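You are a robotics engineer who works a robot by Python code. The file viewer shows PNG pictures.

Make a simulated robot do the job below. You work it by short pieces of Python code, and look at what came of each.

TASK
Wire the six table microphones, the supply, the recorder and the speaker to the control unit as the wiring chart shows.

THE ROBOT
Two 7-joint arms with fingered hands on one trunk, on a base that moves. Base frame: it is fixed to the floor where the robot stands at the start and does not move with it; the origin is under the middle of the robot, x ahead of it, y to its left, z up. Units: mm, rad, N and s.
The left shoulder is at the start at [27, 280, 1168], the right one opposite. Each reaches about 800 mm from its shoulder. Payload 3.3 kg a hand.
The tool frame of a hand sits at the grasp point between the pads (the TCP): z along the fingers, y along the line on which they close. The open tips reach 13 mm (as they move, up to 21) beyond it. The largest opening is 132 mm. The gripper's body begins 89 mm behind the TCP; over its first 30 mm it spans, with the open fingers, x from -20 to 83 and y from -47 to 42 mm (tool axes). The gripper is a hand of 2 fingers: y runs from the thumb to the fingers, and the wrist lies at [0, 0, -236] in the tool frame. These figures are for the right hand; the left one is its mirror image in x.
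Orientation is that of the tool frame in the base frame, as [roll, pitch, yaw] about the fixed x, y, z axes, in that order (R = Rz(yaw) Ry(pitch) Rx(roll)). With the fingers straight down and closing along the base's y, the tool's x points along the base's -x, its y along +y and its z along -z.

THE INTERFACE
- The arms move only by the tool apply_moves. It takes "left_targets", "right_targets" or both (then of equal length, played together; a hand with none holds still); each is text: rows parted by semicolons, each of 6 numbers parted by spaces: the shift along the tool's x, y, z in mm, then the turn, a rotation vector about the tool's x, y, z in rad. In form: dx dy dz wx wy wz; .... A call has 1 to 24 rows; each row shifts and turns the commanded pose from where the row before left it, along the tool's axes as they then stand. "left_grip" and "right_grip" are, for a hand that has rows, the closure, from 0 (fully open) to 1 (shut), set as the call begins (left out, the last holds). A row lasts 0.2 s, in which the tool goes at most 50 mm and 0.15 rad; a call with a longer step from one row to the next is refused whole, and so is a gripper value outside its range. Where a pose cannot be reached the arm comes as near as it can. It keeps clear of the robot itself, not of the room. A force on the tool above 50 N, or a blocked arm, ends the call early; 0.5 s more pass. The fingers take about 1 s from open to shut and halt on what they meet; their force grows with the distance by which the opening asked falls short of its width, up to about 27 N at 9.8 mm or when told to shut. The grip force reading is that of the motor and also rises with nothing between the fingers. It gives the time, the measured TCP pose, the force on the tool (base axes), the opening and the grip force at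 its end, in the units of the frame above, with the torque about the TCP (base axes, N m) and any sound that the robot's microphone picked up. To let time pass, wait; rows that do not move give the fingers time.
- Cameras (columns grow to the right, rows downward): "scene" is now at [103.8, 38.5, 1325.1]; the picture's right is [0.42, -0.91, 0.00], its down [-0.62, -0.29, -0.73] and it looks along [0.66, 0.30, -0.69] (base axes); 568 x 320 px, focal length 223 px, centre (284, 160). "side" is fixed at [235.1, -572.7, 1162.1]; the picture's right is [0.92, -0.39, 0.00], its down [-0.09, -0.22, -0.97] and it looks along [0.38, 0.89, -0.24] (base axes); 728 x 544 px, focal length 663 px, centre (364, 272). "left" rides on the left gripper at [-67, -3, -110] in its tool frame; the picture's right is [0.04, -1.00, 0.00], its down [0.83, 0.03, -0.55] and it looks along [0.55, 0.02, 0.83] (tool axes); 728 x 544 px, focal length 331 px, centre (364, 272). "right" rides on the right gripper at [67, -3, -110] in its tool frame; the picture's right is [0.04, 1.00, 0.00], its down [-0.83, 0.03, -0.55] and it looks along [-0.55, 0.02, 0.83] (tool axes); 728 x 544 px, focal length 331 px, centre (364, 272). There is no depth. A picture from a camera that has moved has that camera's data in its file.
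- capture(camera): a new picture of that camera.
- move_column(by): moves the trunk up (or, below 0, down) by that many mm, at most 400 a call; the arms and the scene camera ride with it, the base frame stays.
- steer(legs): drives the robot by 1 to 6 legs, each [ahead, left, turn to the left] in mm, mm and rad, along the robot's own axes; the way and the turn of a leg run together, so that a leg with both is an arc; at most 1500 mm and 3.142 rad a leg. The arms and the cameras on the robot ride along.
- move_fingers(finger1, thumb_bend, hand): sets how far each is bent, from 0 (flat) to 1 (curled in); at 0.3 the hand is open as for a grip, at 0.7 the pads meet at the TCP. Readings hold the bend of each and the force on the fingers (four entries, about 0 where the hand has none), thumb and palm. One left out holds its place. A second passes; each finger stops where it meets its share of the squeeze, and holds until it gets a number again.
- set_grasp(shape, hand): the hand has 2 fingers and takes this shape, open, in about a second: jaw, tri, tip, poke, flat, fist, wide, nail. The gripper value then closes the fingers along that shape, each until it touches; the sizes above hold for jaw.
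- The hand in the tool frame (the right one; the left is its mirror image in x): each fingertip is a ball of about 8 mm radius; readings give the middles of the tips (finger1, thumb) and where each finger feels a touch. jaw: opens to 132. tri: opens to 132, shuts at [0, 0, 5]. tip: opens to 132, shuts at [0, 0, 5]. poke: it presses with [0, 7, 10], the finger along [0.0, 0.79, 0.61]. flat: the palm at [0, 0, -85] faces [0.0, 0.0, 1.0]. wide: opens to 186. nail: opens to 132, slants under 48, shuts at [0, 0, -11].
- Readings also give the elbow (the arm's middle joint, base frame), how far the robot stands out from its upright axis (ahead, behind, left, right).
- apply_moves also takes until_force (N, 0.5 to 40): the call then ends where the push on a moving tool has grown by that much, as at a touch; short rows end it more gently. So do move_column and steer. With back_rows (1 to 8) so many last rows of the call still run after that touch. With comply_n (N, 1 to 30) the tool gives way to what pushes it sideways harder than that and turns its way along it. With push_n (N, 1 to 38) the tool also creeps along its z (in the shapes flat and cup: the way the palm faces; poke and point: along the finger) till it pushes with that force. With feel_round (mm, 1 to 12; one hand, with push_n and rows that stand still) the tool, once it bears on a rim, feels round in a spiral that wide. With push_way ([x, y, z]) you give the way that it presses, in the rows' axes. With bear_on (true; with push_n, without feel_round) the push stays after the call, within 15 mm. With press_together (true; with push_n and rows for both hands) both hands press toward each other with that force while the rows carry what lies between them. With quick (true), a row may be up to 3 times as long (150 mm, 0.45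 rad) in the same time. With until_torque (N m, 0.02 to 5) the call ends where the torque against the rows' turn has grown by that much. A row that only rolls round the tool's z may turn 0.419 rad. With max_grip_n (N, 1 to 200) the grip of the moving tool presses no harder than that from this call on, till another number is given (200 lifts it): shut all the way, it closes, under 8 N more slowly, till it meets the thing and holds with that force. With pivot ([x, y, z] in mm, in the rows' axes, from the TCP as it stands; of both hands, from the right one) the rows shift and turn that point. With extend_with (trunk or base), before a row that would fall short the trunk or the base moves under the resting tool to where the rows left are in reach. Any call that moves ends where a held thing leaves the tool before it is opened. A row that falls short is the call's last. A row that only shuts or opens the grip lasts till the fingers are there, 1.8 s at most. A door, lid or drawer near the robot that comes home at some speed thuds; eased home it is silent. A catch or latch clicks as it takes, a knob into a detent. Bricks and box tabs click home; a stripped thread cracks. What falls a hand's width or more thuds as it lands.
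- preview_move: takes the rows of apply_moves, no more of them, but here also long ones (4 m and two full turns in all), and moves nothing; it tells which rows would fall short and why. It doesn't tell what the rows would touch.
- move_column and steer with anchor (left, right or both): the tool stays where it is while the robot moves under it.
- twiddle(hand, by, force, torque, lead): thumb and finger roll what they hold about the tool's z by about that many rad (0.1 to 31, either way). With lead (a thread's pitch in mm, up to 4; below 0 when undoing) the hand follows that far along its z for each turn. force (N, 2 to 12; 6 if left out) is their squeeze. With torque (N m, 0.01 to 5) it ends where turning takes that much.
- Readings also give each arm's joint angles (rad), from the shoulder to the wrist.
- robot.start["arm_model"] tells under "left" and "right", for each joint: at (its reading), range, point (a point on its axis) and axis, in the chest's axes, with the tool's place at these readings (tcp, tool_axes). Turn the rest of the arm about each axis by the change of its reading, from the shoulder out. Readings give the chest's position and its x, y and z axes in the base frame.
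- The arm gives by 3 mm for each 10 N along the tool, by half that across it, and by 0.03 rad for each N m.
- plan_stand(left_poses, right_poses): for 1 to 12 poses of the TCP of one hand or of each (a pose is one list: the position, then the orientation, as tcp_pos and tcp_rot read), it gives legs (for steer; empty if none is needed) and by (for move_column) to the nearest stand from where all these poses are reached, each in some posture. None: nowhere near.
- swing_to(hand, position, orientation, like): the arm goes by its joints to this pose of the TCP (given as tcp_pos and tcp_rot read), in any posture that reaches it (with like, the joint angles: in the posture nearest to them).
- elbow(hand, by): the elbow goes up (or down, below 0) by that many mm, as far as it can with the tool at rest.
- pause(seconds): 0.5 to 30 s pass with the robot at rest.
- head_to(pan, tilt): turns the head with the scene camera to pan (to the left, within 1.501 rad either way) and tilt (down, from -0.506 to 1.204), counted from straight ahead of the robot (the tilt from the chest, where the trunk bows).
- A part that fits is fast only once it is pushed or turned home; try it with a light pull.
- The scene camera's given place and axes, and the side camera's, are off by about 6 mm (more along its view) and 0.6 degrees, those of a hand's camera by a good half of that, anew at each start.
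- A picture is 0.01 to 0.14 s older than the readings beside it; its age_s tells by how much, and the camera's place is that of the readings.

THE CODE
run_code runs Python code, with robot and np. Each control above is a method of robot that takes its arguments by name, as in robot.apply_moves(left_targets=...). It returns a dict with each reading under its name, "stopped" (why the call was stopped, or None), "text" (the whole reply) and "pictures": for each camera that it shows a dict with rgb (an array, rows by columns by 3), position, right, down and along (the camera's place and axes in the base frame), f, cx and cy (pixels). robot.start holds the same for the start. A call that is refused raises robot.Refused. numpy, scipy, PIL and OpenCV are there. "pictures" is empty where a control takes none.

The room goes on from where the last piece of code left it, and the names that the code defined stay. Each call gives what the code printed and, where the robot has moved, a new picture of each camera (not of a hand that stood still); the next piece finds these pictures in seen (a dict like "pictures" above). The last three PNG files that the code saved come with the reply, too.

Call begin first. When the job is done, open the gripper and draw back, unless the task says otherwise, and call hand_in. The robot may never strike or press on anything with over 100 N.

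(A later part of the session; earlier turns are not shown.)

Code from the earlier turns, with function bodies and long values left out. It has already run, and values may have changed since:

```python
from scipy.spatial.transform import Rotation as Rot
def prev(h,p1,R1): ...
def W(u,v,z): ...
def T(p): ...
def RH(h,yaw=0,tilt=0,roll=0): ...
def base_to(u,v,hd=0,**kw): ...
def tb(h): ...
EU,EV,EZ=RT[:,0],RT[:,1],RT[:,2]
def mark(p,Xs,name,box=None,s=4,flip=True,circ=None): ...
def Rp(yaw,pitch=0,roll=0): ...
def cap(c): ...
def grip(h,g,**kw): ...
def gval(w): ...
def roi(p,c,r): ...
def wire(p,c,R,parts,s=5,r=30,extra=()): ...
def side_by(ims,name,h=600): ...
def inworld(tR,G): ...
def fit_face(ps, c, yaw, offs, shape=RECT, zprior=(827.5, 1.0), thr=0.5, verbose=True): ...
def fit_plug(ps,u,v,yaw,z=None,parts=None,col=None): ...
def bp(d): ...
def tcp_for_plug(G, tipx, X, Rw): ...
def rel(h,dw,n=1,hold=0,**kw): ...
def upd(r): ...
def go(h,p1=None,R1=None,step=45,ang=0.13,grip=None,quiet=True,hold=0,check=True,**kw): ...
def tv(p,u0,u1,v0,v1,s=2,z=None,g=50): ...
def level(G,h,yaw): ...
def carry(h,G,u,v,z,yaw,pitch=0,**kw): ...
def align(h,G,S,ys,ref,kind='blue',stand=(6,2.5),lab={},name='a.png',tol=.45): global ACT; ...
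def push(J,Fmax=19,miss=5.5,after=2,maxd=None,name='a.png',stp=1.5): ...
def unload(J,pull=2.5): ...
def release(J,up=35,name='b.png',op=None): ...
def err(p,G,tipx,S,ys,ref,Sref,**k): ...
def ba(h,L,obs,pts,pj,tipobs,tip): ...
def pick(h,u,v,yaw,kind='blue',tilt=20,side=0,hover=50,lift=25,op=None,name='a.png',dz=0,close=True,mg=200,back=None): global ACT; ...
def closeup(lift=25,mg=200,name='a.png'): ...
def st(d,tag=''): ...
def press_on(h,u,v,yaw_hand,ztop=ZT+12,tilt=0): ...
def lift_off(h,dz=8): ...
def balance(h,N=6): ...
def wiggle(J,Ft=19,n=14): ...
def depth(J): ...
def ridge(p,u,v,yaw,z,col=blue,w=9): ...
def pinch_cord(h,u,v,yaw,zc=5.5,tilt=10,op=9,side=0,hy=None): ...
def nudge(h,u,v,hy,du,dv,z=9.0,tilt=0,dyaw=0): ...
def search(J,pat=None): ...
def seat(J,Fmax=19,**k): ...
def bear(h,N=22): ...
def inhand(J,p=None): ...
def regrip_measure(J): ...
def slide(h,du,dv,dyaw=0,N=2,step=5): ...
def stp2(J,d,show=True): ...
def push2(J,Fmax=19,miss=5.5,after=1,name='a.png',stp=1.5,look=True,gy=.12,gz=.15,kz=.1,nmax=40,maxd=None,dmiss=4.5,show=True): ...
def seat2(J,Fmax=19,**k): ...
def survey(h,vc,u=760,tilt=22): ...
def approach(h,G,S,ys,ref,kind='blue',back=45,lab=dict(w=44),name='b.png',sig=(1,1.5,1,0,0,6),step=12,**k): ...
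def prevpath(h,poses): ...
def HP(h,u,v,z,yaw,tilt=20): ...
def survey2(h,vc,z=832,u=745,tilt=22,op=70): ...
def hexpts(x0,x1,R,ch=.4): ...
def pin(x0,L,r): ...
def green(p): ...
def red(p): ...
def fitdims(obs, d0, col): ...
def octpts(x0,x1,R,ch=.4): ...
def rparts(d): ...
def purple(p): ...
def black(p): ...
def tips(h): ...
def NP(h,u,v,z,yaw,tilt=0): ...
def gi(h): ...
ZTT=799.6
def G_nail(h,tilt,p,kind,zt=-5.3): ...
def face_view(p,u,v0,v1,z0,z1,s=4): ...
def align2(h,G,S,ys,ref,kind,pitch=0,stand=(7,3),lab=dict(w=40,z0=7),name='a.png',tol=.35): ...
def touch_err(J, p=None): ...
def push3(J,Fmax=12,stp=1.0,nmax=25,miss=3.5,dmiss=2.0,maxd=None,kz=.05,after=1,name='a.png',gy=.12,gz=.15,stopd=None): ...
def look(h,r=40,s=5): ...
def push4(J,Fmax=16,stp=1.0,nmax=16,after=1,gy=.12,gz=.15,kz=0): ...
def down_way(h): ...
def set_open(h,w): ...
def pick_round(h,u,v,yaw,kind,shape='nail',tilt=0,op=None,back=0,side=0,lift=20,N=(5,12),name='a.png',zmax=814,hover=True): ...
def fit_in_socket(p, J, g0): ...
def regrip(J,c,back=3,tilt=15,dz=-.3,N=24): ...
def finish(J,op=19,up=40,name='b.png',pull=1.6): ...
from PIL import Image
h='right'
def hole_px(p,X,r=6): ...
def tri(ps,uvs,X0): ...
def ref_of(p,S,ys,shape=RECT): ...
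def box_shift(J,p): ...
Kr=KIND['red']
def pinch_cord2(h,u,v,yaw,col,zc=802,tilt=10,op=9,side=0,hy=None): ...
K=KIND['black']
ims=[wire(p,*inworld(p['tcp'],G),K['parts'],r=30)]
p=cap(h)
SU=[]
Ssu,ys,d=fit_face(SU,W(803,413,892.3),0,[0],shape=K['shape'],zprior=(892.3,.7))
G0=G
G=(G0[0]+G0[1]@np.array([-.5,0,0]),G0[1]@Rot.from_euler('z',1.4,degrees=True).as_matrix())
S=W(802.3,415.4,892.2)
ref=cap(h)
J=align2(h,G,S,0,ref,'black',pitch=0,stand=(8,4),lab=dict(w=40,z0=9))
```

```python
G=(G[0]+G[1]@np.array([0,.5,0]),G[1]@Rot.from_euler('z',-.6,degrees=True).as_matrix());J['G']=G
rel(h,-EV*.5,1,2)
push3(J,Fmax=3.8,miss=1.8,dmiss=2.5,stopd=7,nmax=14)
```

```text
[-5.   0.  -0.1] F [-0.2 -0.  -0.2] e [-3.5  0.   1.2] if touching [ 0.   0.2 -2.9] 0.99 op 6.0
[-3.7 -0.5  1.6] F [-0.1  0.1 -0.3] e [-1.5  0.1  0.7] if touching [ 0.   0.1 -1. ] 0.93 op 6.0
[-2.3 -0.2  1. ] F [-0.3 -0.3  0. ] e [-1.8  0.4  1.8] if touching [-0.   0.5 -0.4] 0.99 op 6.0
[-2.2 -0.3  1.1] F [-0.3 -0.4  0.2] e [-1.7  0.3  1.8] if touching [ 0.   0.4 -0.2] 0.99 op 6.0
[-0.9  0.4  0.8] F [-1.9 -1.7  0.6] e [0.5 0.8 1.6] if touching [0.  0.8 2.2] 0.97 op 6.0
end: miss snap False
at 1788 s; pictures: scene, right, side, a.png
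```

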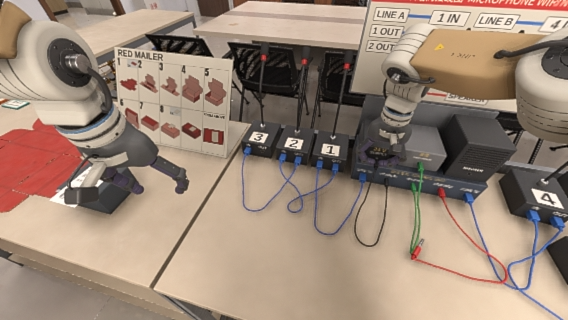

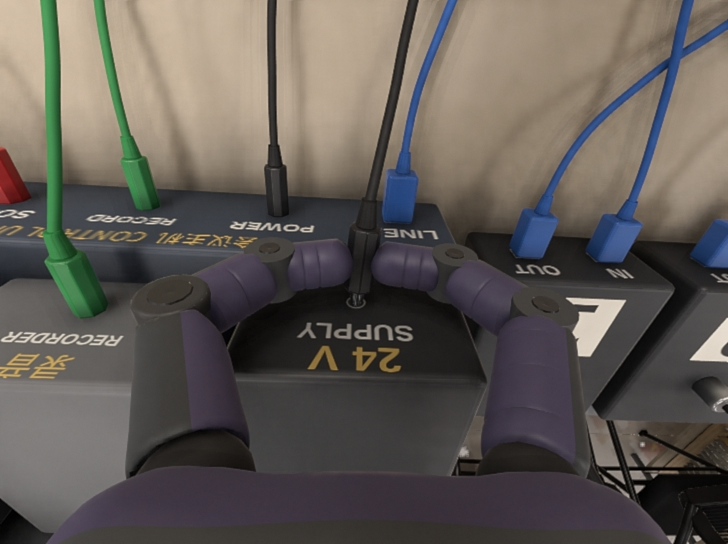

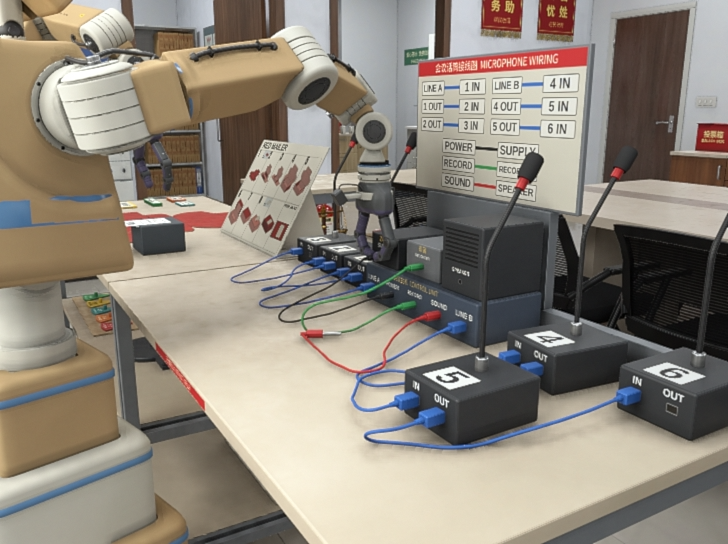

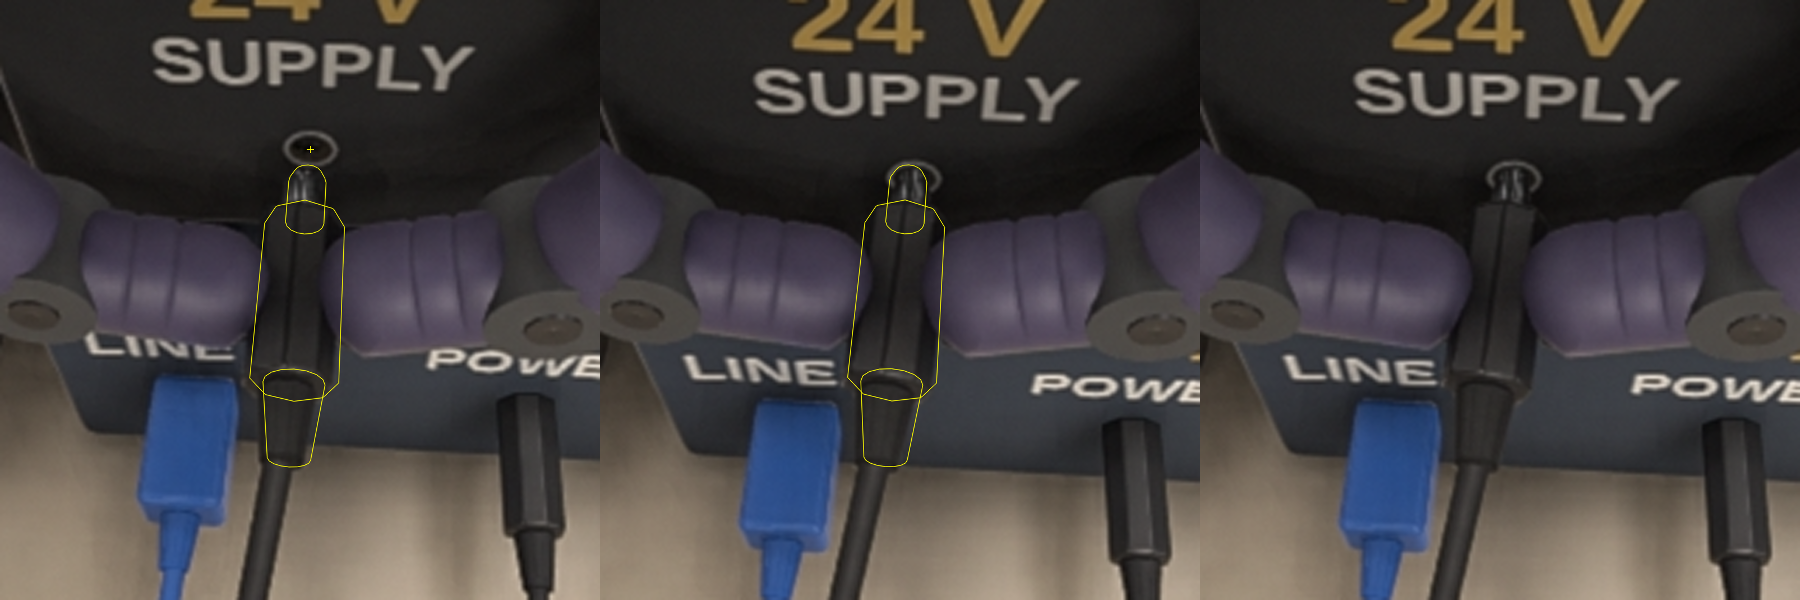

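```python
stp2(J,[0,-.7,.2])
push3(J,Fmax=3.8,miss=3.3,dmiss=1.5,stopd=7,nmax=10)
```

```text
[ 0.  -0.7  0.2] d [-0.6  0.1  0.8] F [-2.5 -1.   0.4] M [ 19.   8. -12.]
[-0.4 -0.9  0.7] F [-2.7 -0.2  0.7] e [ 1.1 -0.2  0.8] if touching [-0.  -0.2  2.2] 0.98 op 6.0
[ 1.6 -0.8  1.7] F [-3.9 -0.4  0.5] e [ 1.6 -0.   1. ] if touching [ 0.  -0.1  3. ] 0.98 op 6.1
end: force snap False
at 1791 s; pictures: scene, side, a.png
```

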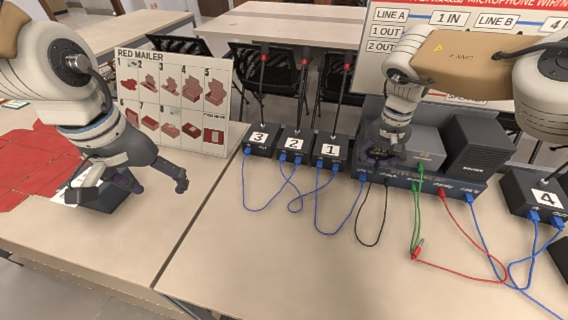

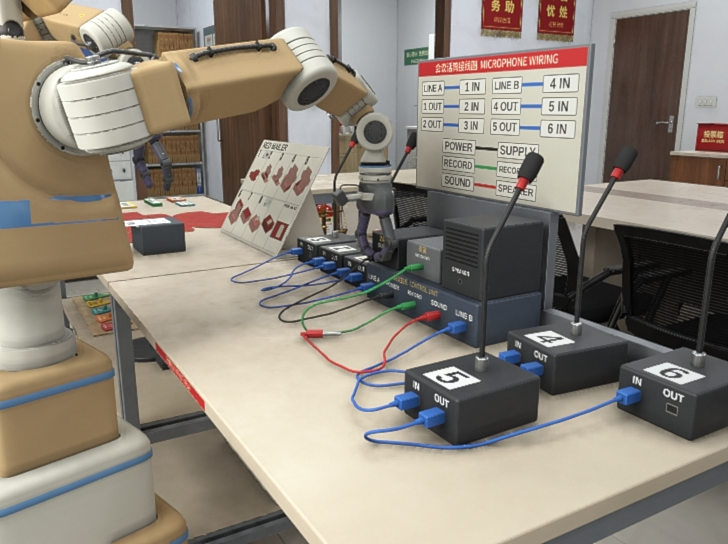

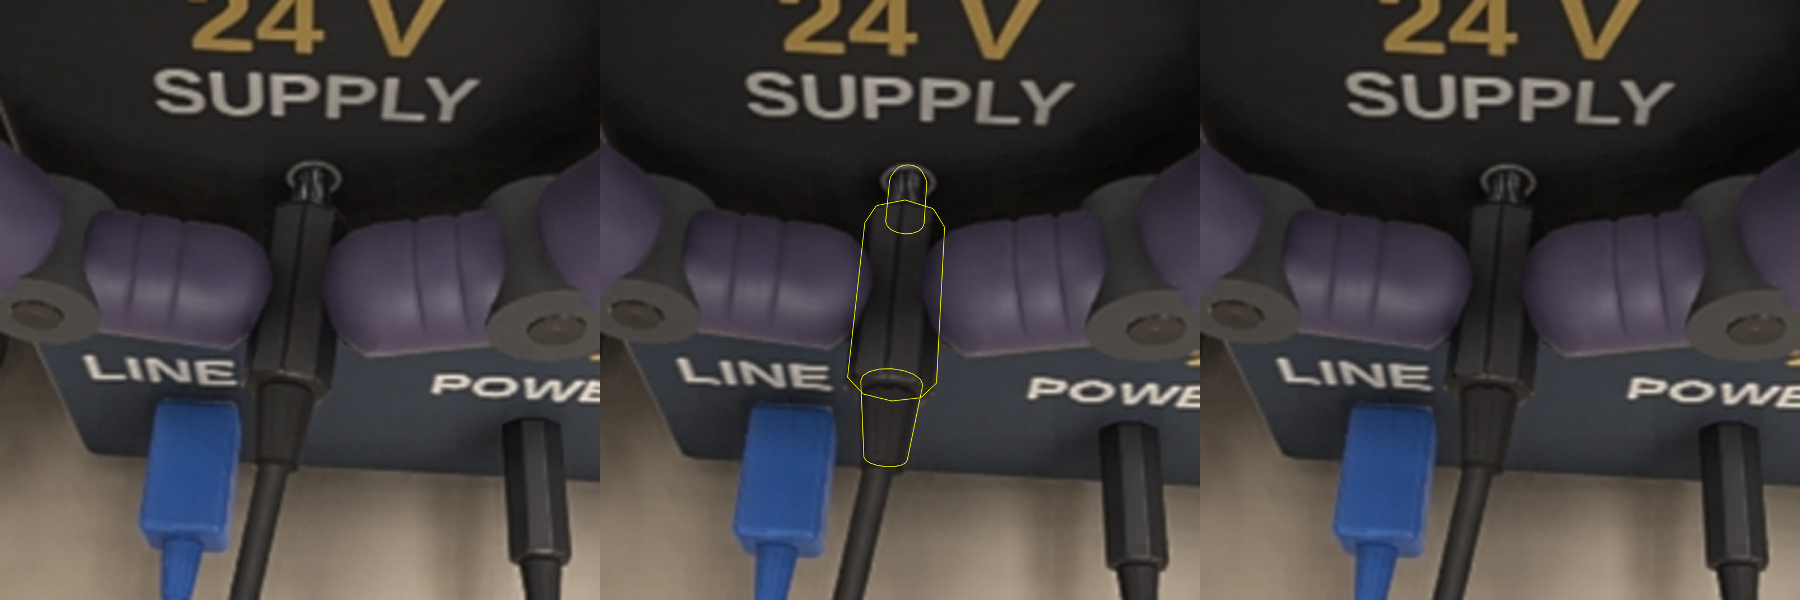

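```python
push3(J,Fmax=5.3,miss=9,dmiss=1.5,stopd=5.5,nmax=5);gi(h)
```

```text
[ 1.4 -1.4  0.3] F [-4.6  0.5  0.5] e [ 2.5 -0.5  0.9] if touching [ 0.  -0.6  4. ] 0.98 op 6.1
[ 1.7 -1.1  0.5] F [-5.   0.3  0.3] e [ 2.8 -0.2  1. ] if touching [-0.  -0.3  4.5] 0.98 op 6.1
[ 2.4 -0.2  1. ] F [-7.7 -0.4  1.3] e [3.  0.2 0.9] if touching [-0.   0.   4.7] 0.98 op 6.6
end: force snap False
tips [782.5 416.  894.3] [[0.1, 10.0, -10.6], [-0.2, -12.6, -12.1]] touch [[0.1, 4.7, -11.5], [-0.2, -7.1, -11.4]] ff [10.4, 0.1, 0.1, 0.0, 11.7, 0.1] open 6.6 gf 11.7 F [-7.7 -0.4  1.3]
at 1793 s; pictures: scene, side, a.png
```

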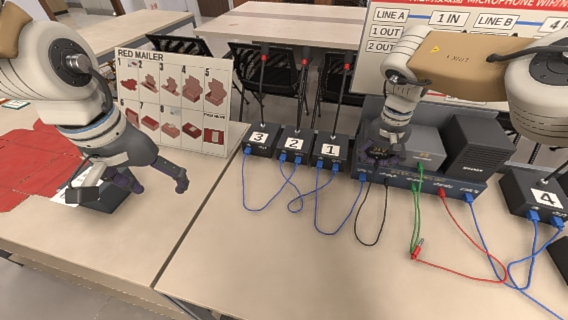

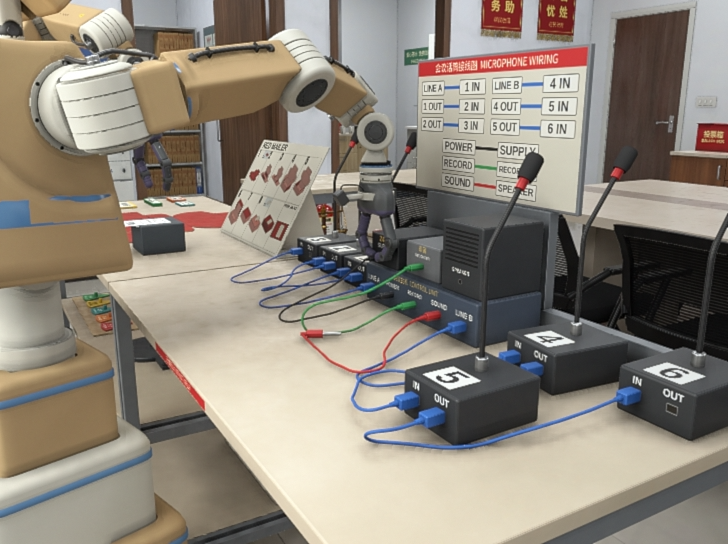

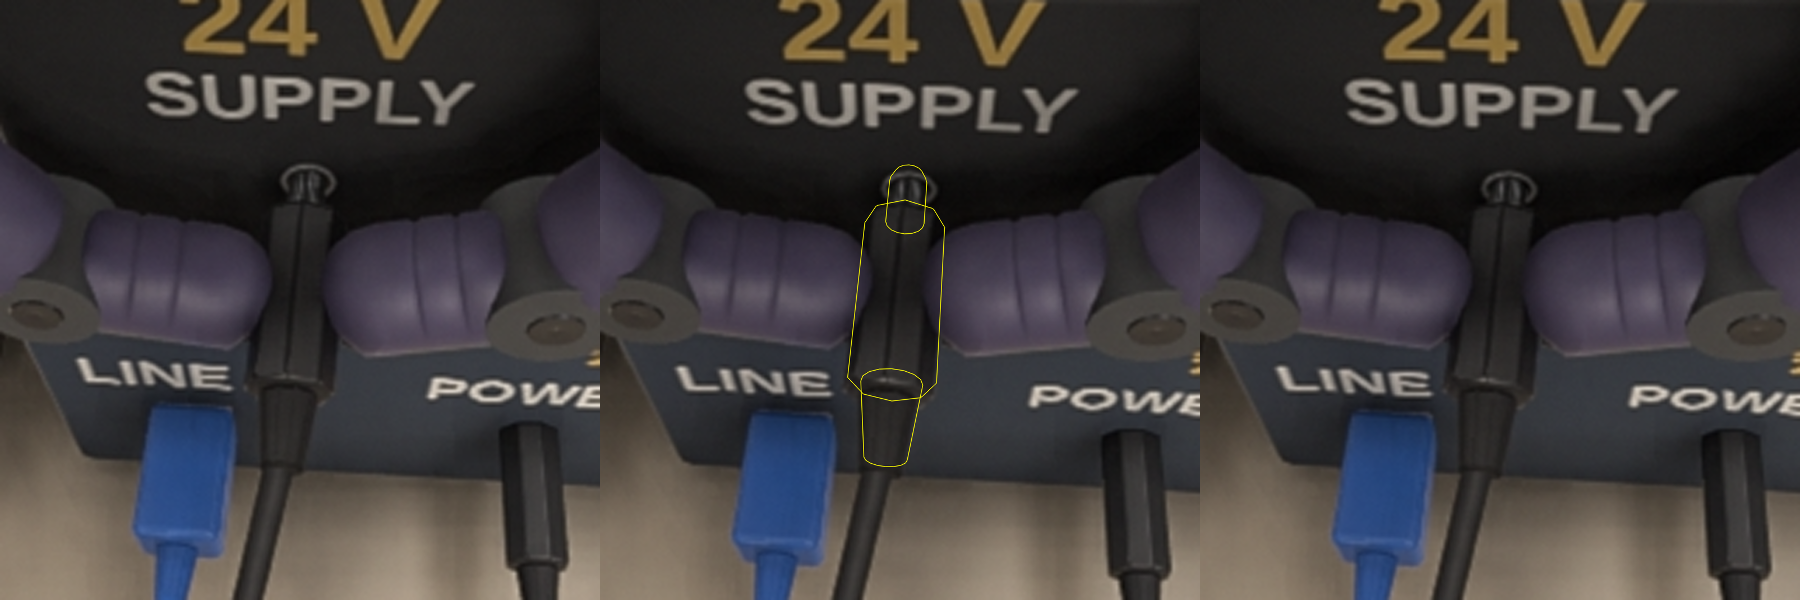

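```python
stp2(J,[-1.5,0,.3])
grip(h,1.0,max_grip_n=24);upd(robot.pause(seconds=1));gi(h);ims=[look(h)]
sn,why=push4(J,Fmax=14,nmax=12);ims.append(look(h));side_by(ims,'a.png');box_shift(J,cap(h))
```

```text
[-1.5  0.   0.3] d [ 1.9 -0.6  1.3] F [-4.1 -0.4  1.3] M [-19.   5. -16.]
tips [781.2 416.8 894.3] [[-0.2, 9.9, -12.4], [0.0, -10.5, -11.7]] touch [[1.4, 5.1, -9.1], [0.2, -6.3, -11.4]] ff [20.4, 0.1, 0.0, 0.0, 21.1, 0.1] open 5.8 gf 23.7 F [-4.  -0.5  0.8]
[-20.8   1.5   2.3] F [-6.1 -0.6  1. ] op 5.8
[-18.6   0.9   4. ] F [-7.8 -1.9  1.4] op 5.8
[-18.2   0.5   4. ] F [-9.4 -0.8  1.4] op 5.8
[-17.    1.5   3.9] F [-7.8 -0.6  0.8] op 5.8
[-16.7   1.4   3.7] F [-9.2 -0.9  1.3] op 5.8
[-14.7   2.9   5.1] F [-7.9 -1.6  1.9] op 5.8
[-13.5   1.9   3.6] F [-7.2  0.1  0.6] op 5.8
[-13.4   1.9   3.6] F [-6.4  0.3  0.8] op 5.8
   HEARD snap t 1803.9
[-11.    1.7   3.3] F [-7.5 -0.6  1.4] op 5.8
end near face True
0 [2.2 0.4 0. ] 0.71
4 [2.9 0.5 0. ] 0.95
12 [13.5 -1.8  0. ] 0.22
at 1804 s; pictures: scene, right, side, a.png
```

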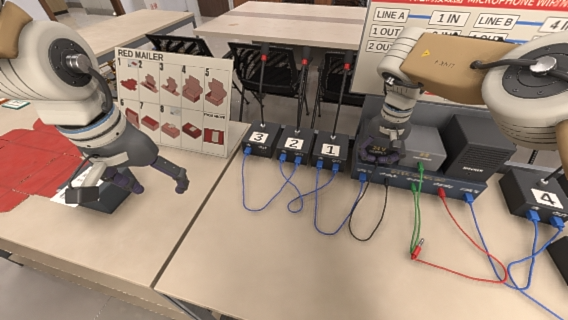

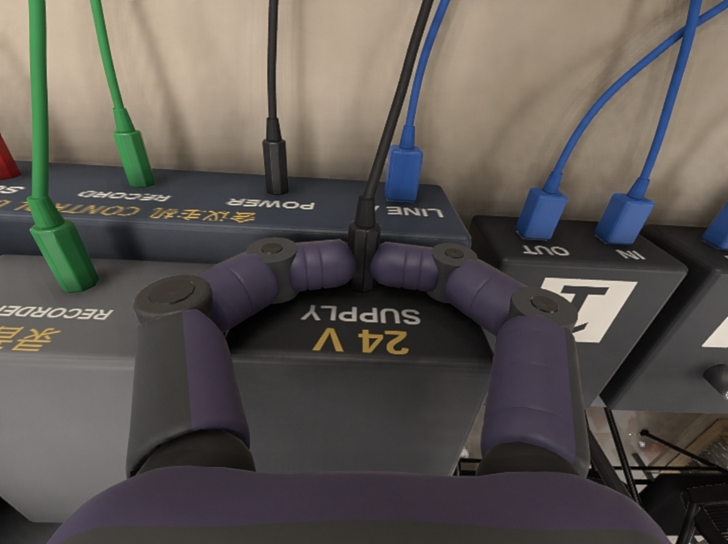

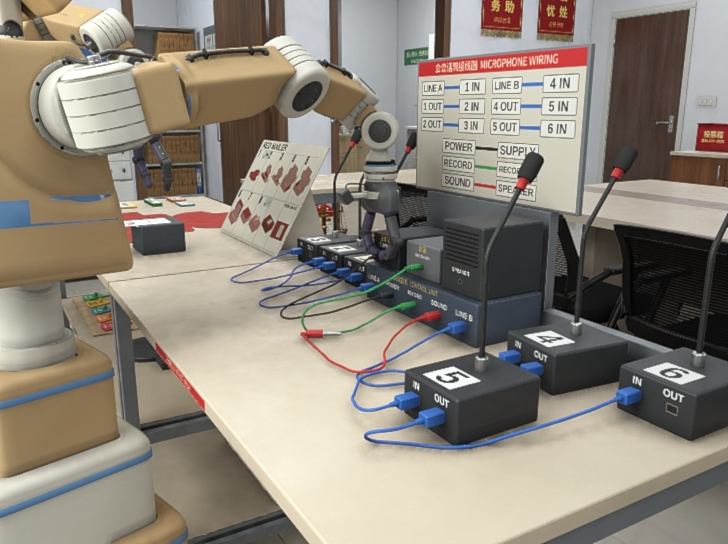

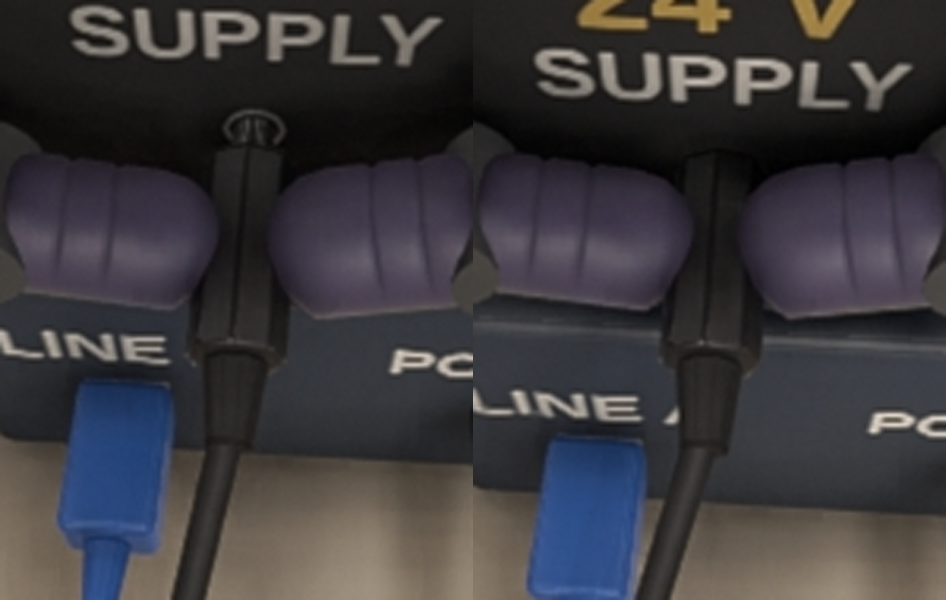

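```python
J['S']=J['S']+EU*3
finish(J)
```

```text
[-12.4   0.6   4.9] [-8.1 -0.1  1.7]
[-12.3   0.6   4.8] [-8.   0.1  3.4]
[-10.8   3.3   5.3] [-8.2 -0.8  2.3]
unload [[-8, -1, 2], [-2, 1, 1], [1, 2, 0], [2, 2, 0]]
[-12.6   1.3   4.6]
at 1813 s; pictures: scene, right, side, b.png
```

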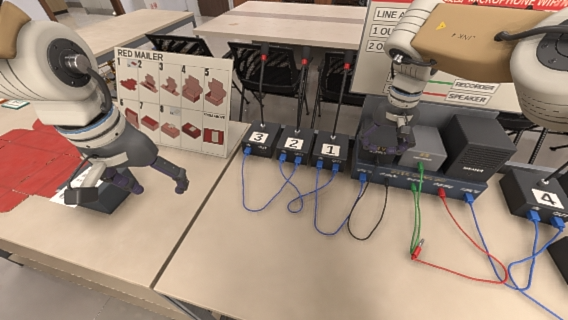

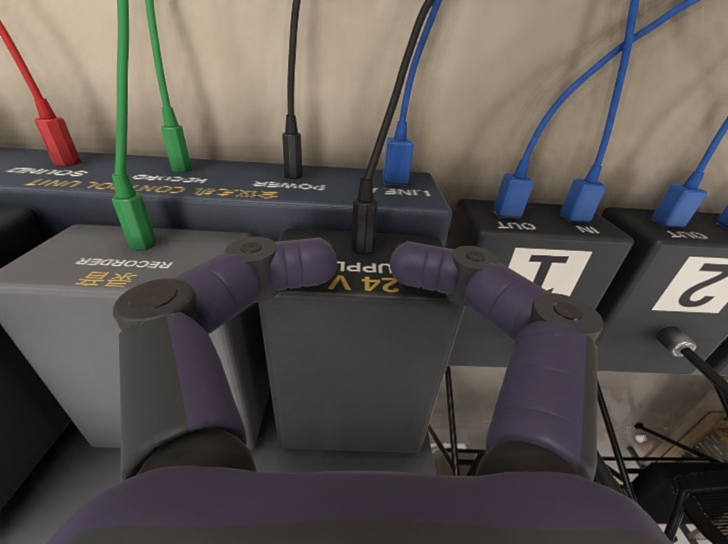

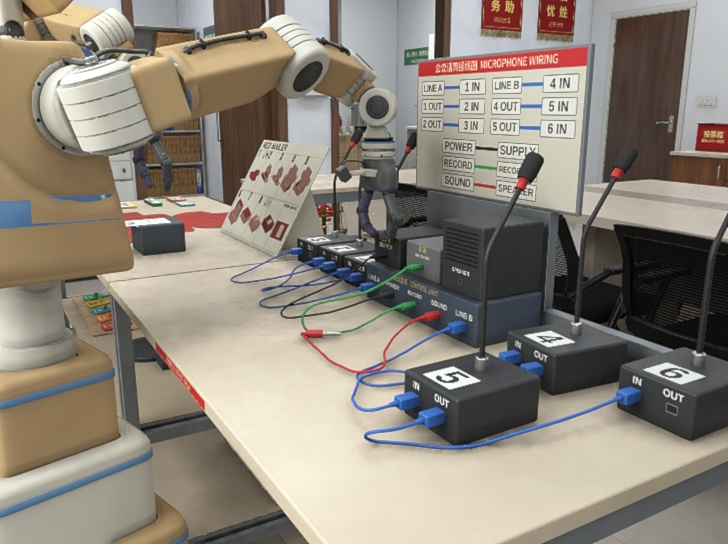

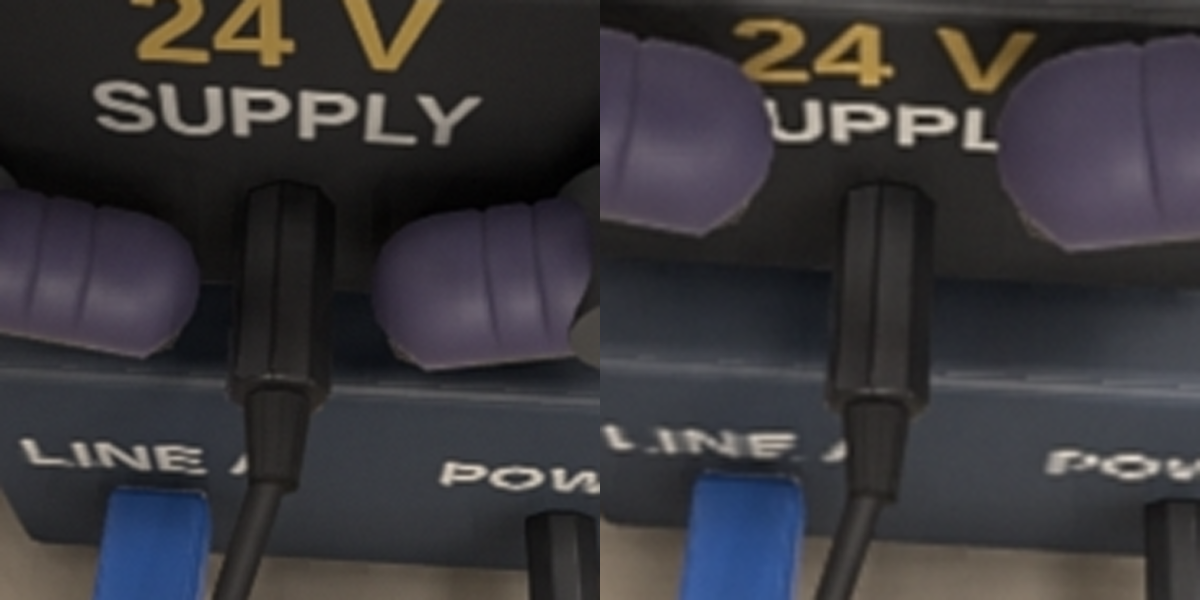

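```python
go(h,*NP(h,700,400,960,0,0),step=20)
base_to(125,450,15)
go(h,W(590,280,915),RH(h,0,0),step=25,hold=4,grip=gval(60));p=cap(h)
Image.fromarray(tv(p,480,760,130,410,3)).save('a.png')
print(fit_plug([p],603,308,-28,ZTT+6.4,Kr['parts'],Kr['col']))
print(prevpath(h,[HP(h,580,280,900,45,10),HP(h,581,280,867,88,10),HP(h,581,280,808,88,10),HP(h,510,265,808,60,10)]))
```

```text
base [123.7 447.1] 15.1 None
(array([605.  , 308.84, -27.7 , 806.  ]), 0.069)
every row is in reach
at 1818 s; pictures: scene, right, left, side, a.png
```

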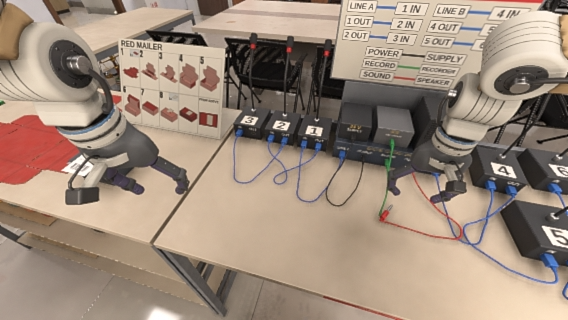

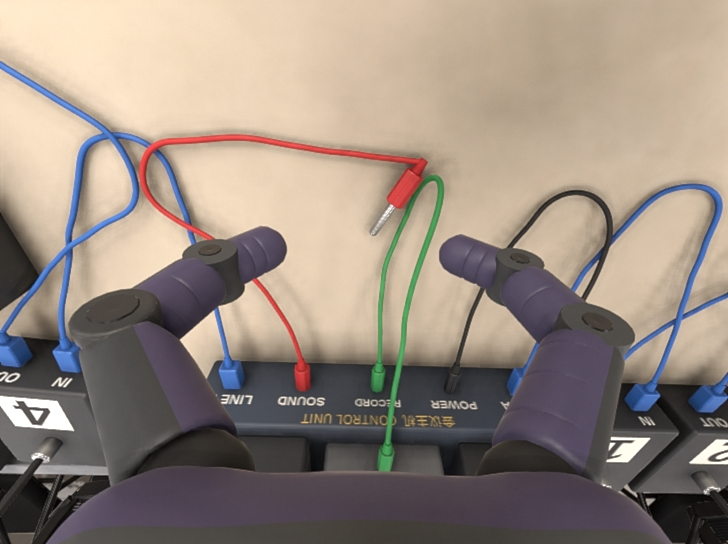

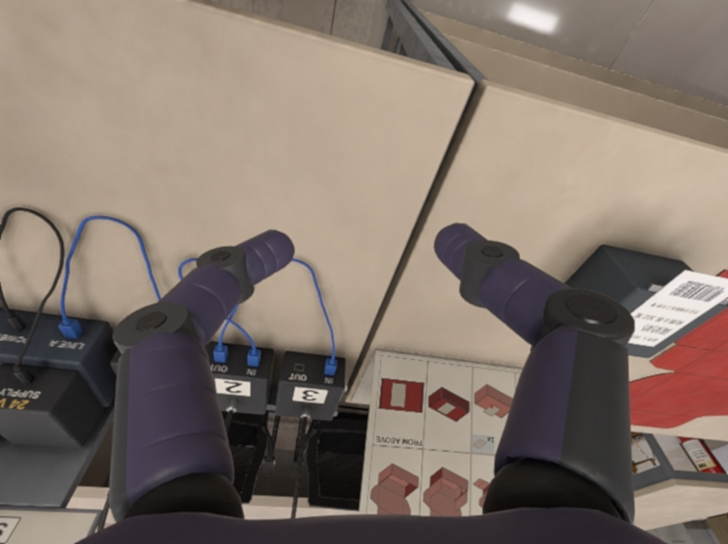

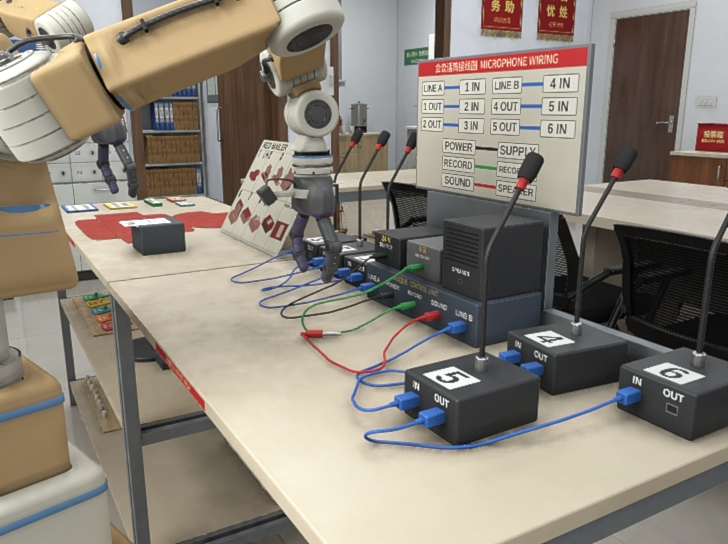

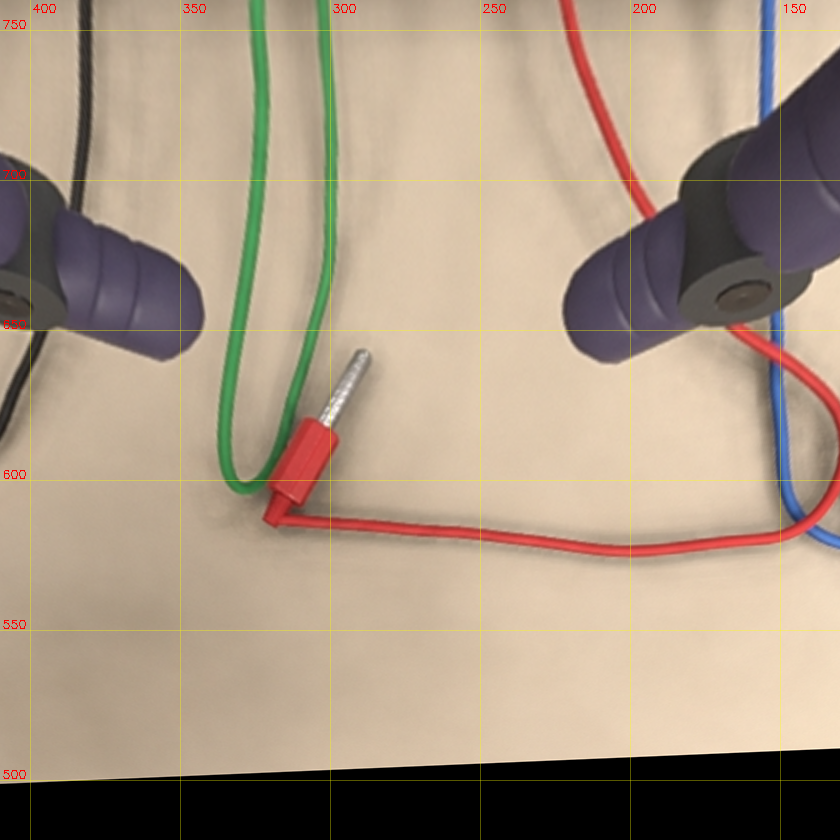

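```python
upd(robot.set_grasp(shape='jaw',hand=h))
go(h,*HP(h,580,280,900,45,10),grip=gval(18))
pinch_cord2(h,584,282,86,Kr['col'],zc=804)
```

```text
[582.2 282.1  85.6]
cord [582.4 282.1  85.7]
down [581.6 281.5 810.3] True [None, [5.4, -14.4, 13.8]]
right t 1829.7 pos [541.  352.5 814.9] rot [3.141, 0.175, -1.515] F [0.6, 1.2, 1.4] open 0.0 gf 7.8  
[0.0, 0.0, 0.0, 0.1, 0.1, 0.0]
at 1830 s; pictures: scene, right, side, a.png
```

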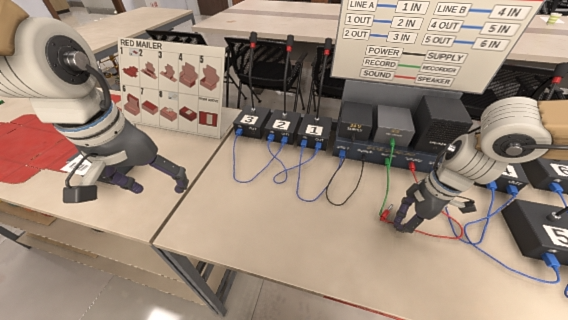

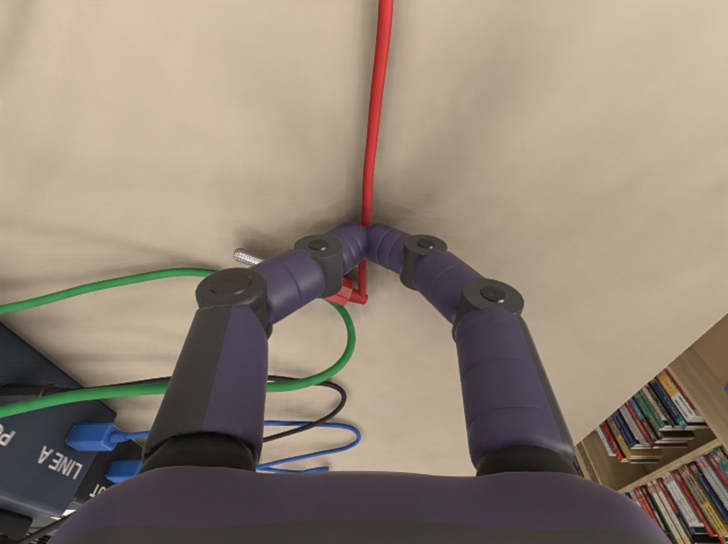

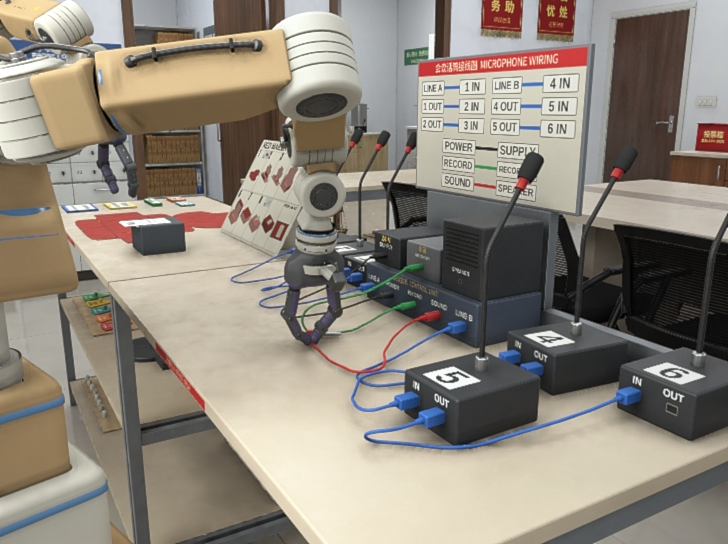

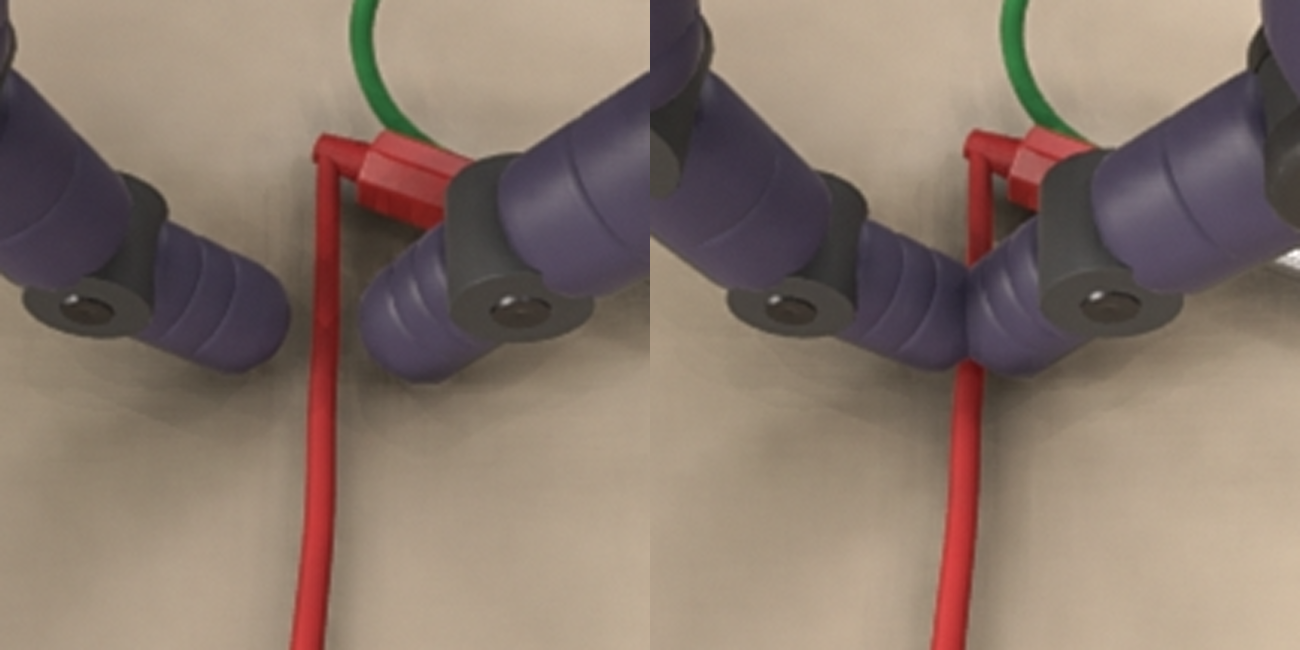

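```python
slide(h,-35,-18,0,N=3,step=3);i1=mark(cap(h),[],None,(150,100,560,440),2)
slide(h,-35,-18,0,N=3,step=3);i2=mark(cap(h),[],None,(150,100,560,440),2)
side_by([i1,i2],'a.png')
```

```text
[546.9 264.7 809.7] None [0.1, 0.0, 0.0, 0.0, 4.4, 0.0] [1.9 0.8 3.5]
[512.1 246.5 809.9] None [0.0, 0.0, 0.1, 0.0, 4.6, 0.0] [0.2 1.2 3.8]
at 1838 s; pictures: scene, right, side, a.png
```

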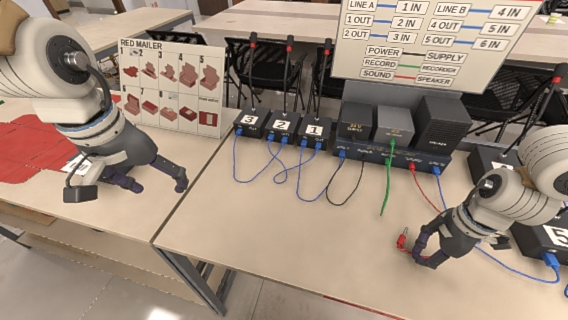

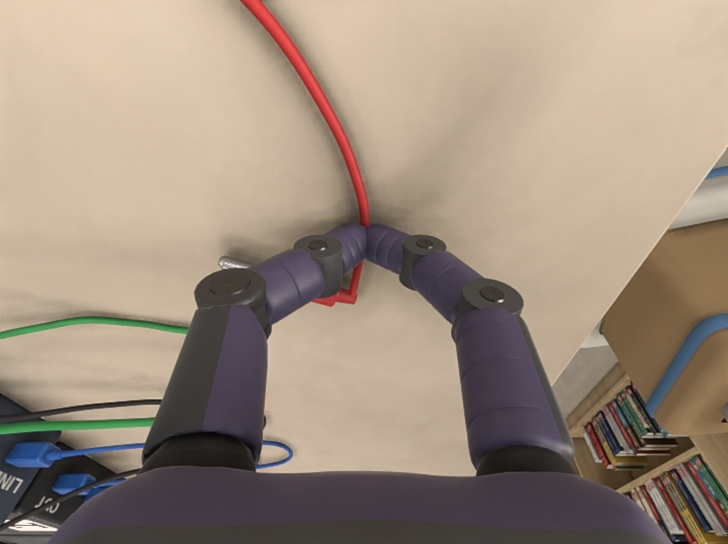

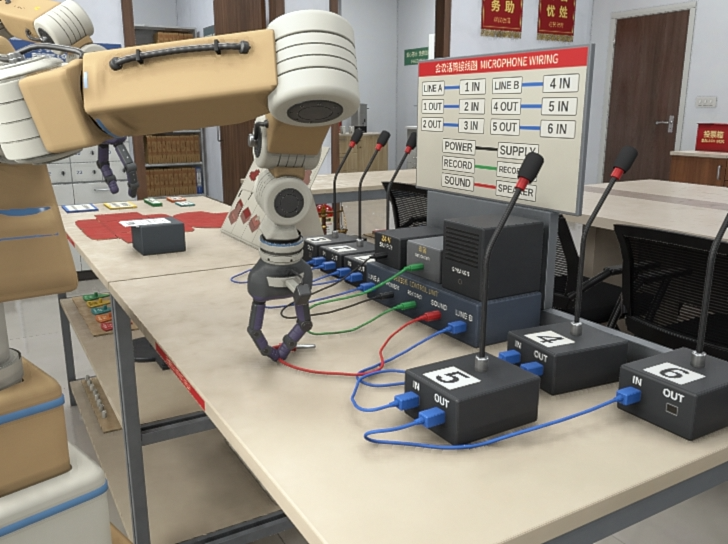

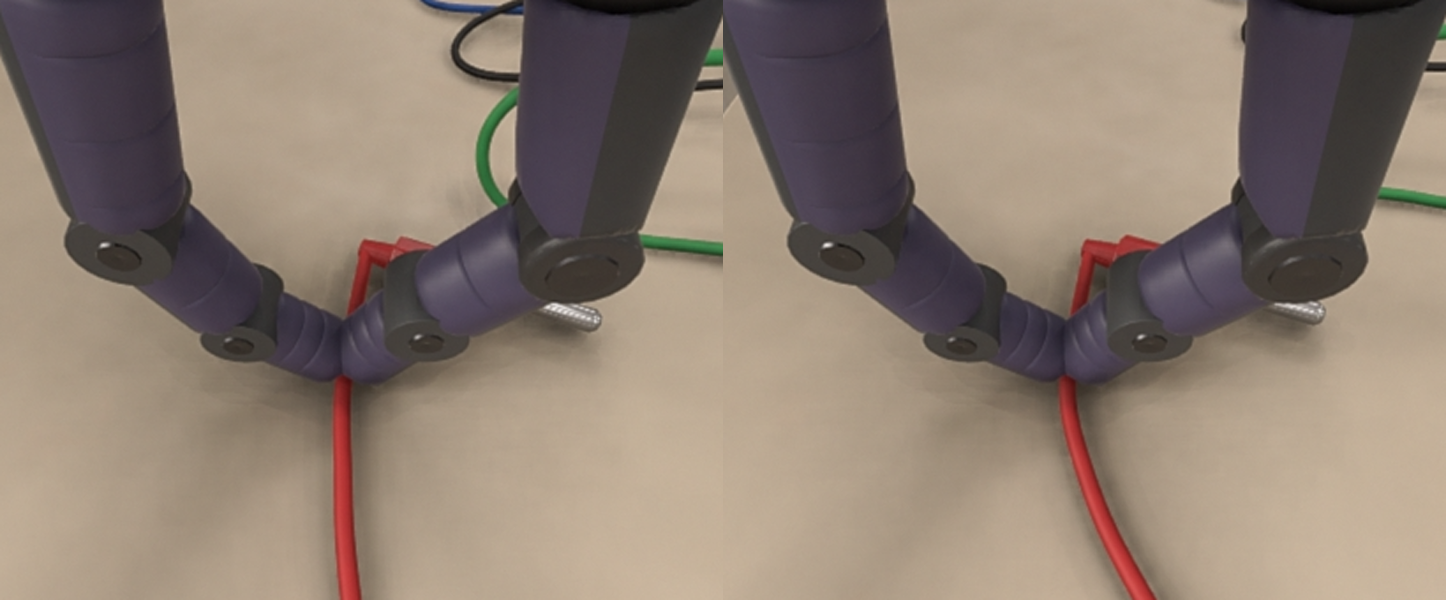

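```python
grip(h,gval(8));lift_off(h,10);rel(h,[0,0,30],3,1)
go(h,*HP(h,530,270,890,30,0),step=25,grip=gval(50));go(h,*HP(h,530,280,890,-15,0),step=25,hold=4);upd(robot.pause(seconds=2));p=cap(h)
Image.fromarray(tv(p,440,720,130,410,3)).save('a.png')
print(fit_plug([p],535,275,-28,ZTT+6.4,Kr['parts'],Kr['col']))
```

```text
( stopped in row 2 (right hand): the held thing left the tool; the comma )
(array([526.75, 292.22, -20.2 , 806.  ]), 0.09)
at 1850 s; pictures: scene, right, side, a.png
```

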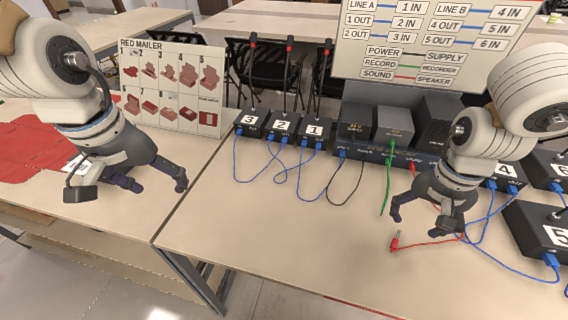

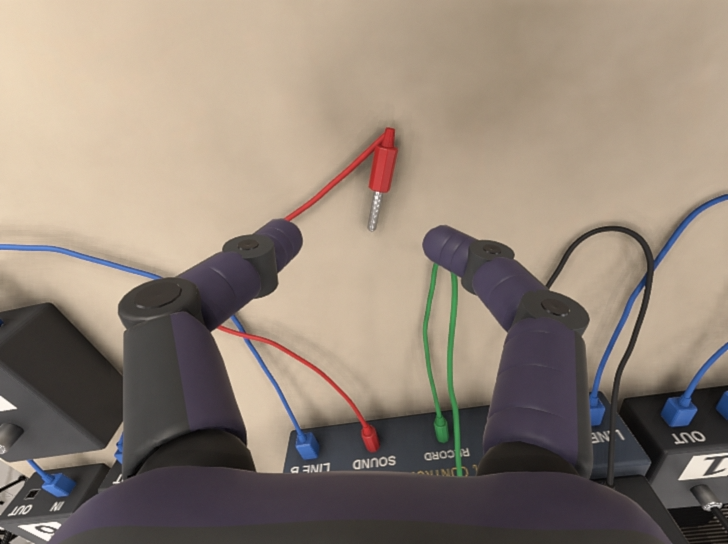

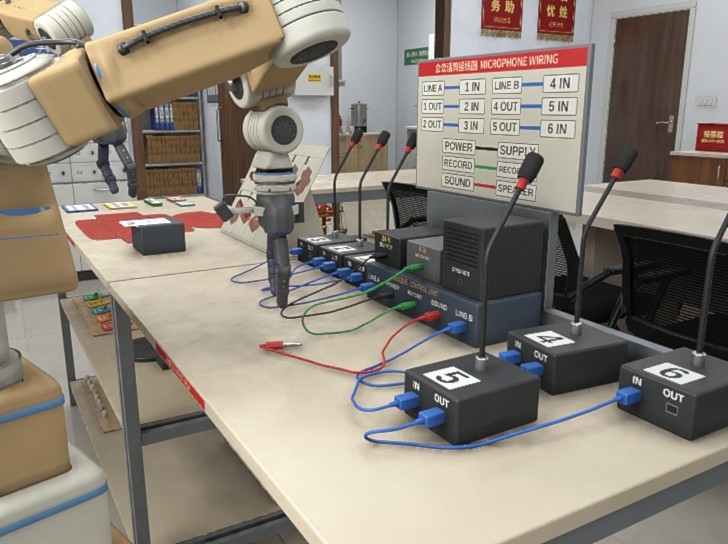

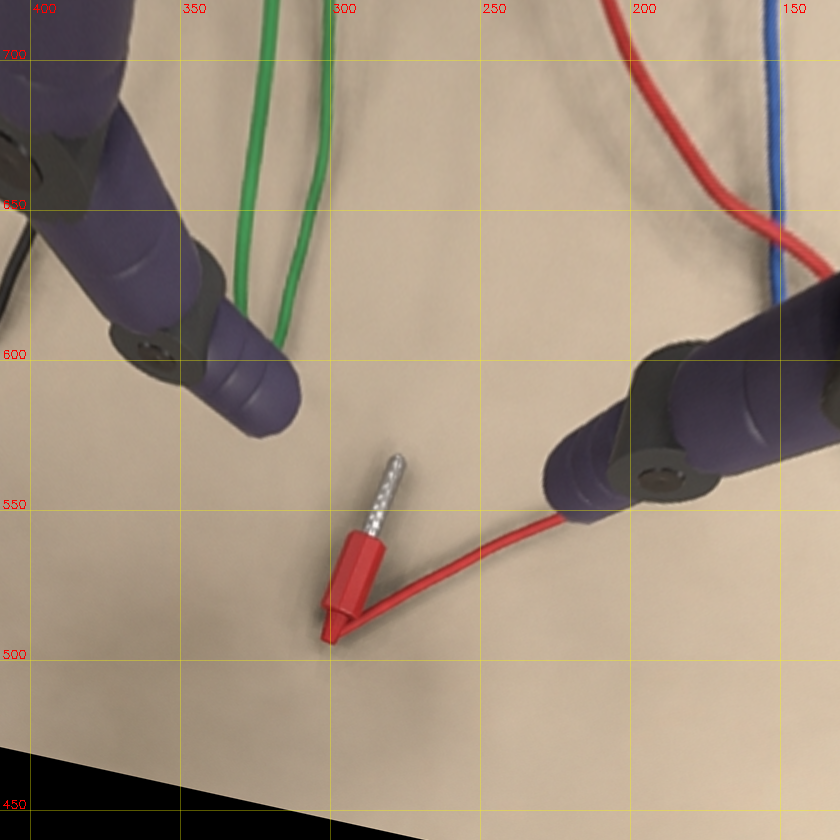

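```python
go(h,*HP(h,550,265,890,30,0),step=25,grip=.97)
nudge(h,560,259,70,0,42,z=9.0,dyaw=20)
go(h,*HP(h,530,290,890,40,0),step=25,grip=gval(50));go(h,*HP(h,530,295,890,0,0),step=25,hold=4);upd(robot.pause(seconds=2));p=cap(h)
Image.fromarray(tv(p,440,720,130,410,3)).save('a.png')
print(fit_plug([p],530,303,5,ZTT+6.4,Kr['parts'],Kr['col']))
```

```text
down [560.  259.4 811.3] False None
[560.  300.3 811.3] None
(array([529.76, 309.28,   1.2 , 806.  ]), 0.073)
at 1868 s; pictures: scene, right, side, a.png
```

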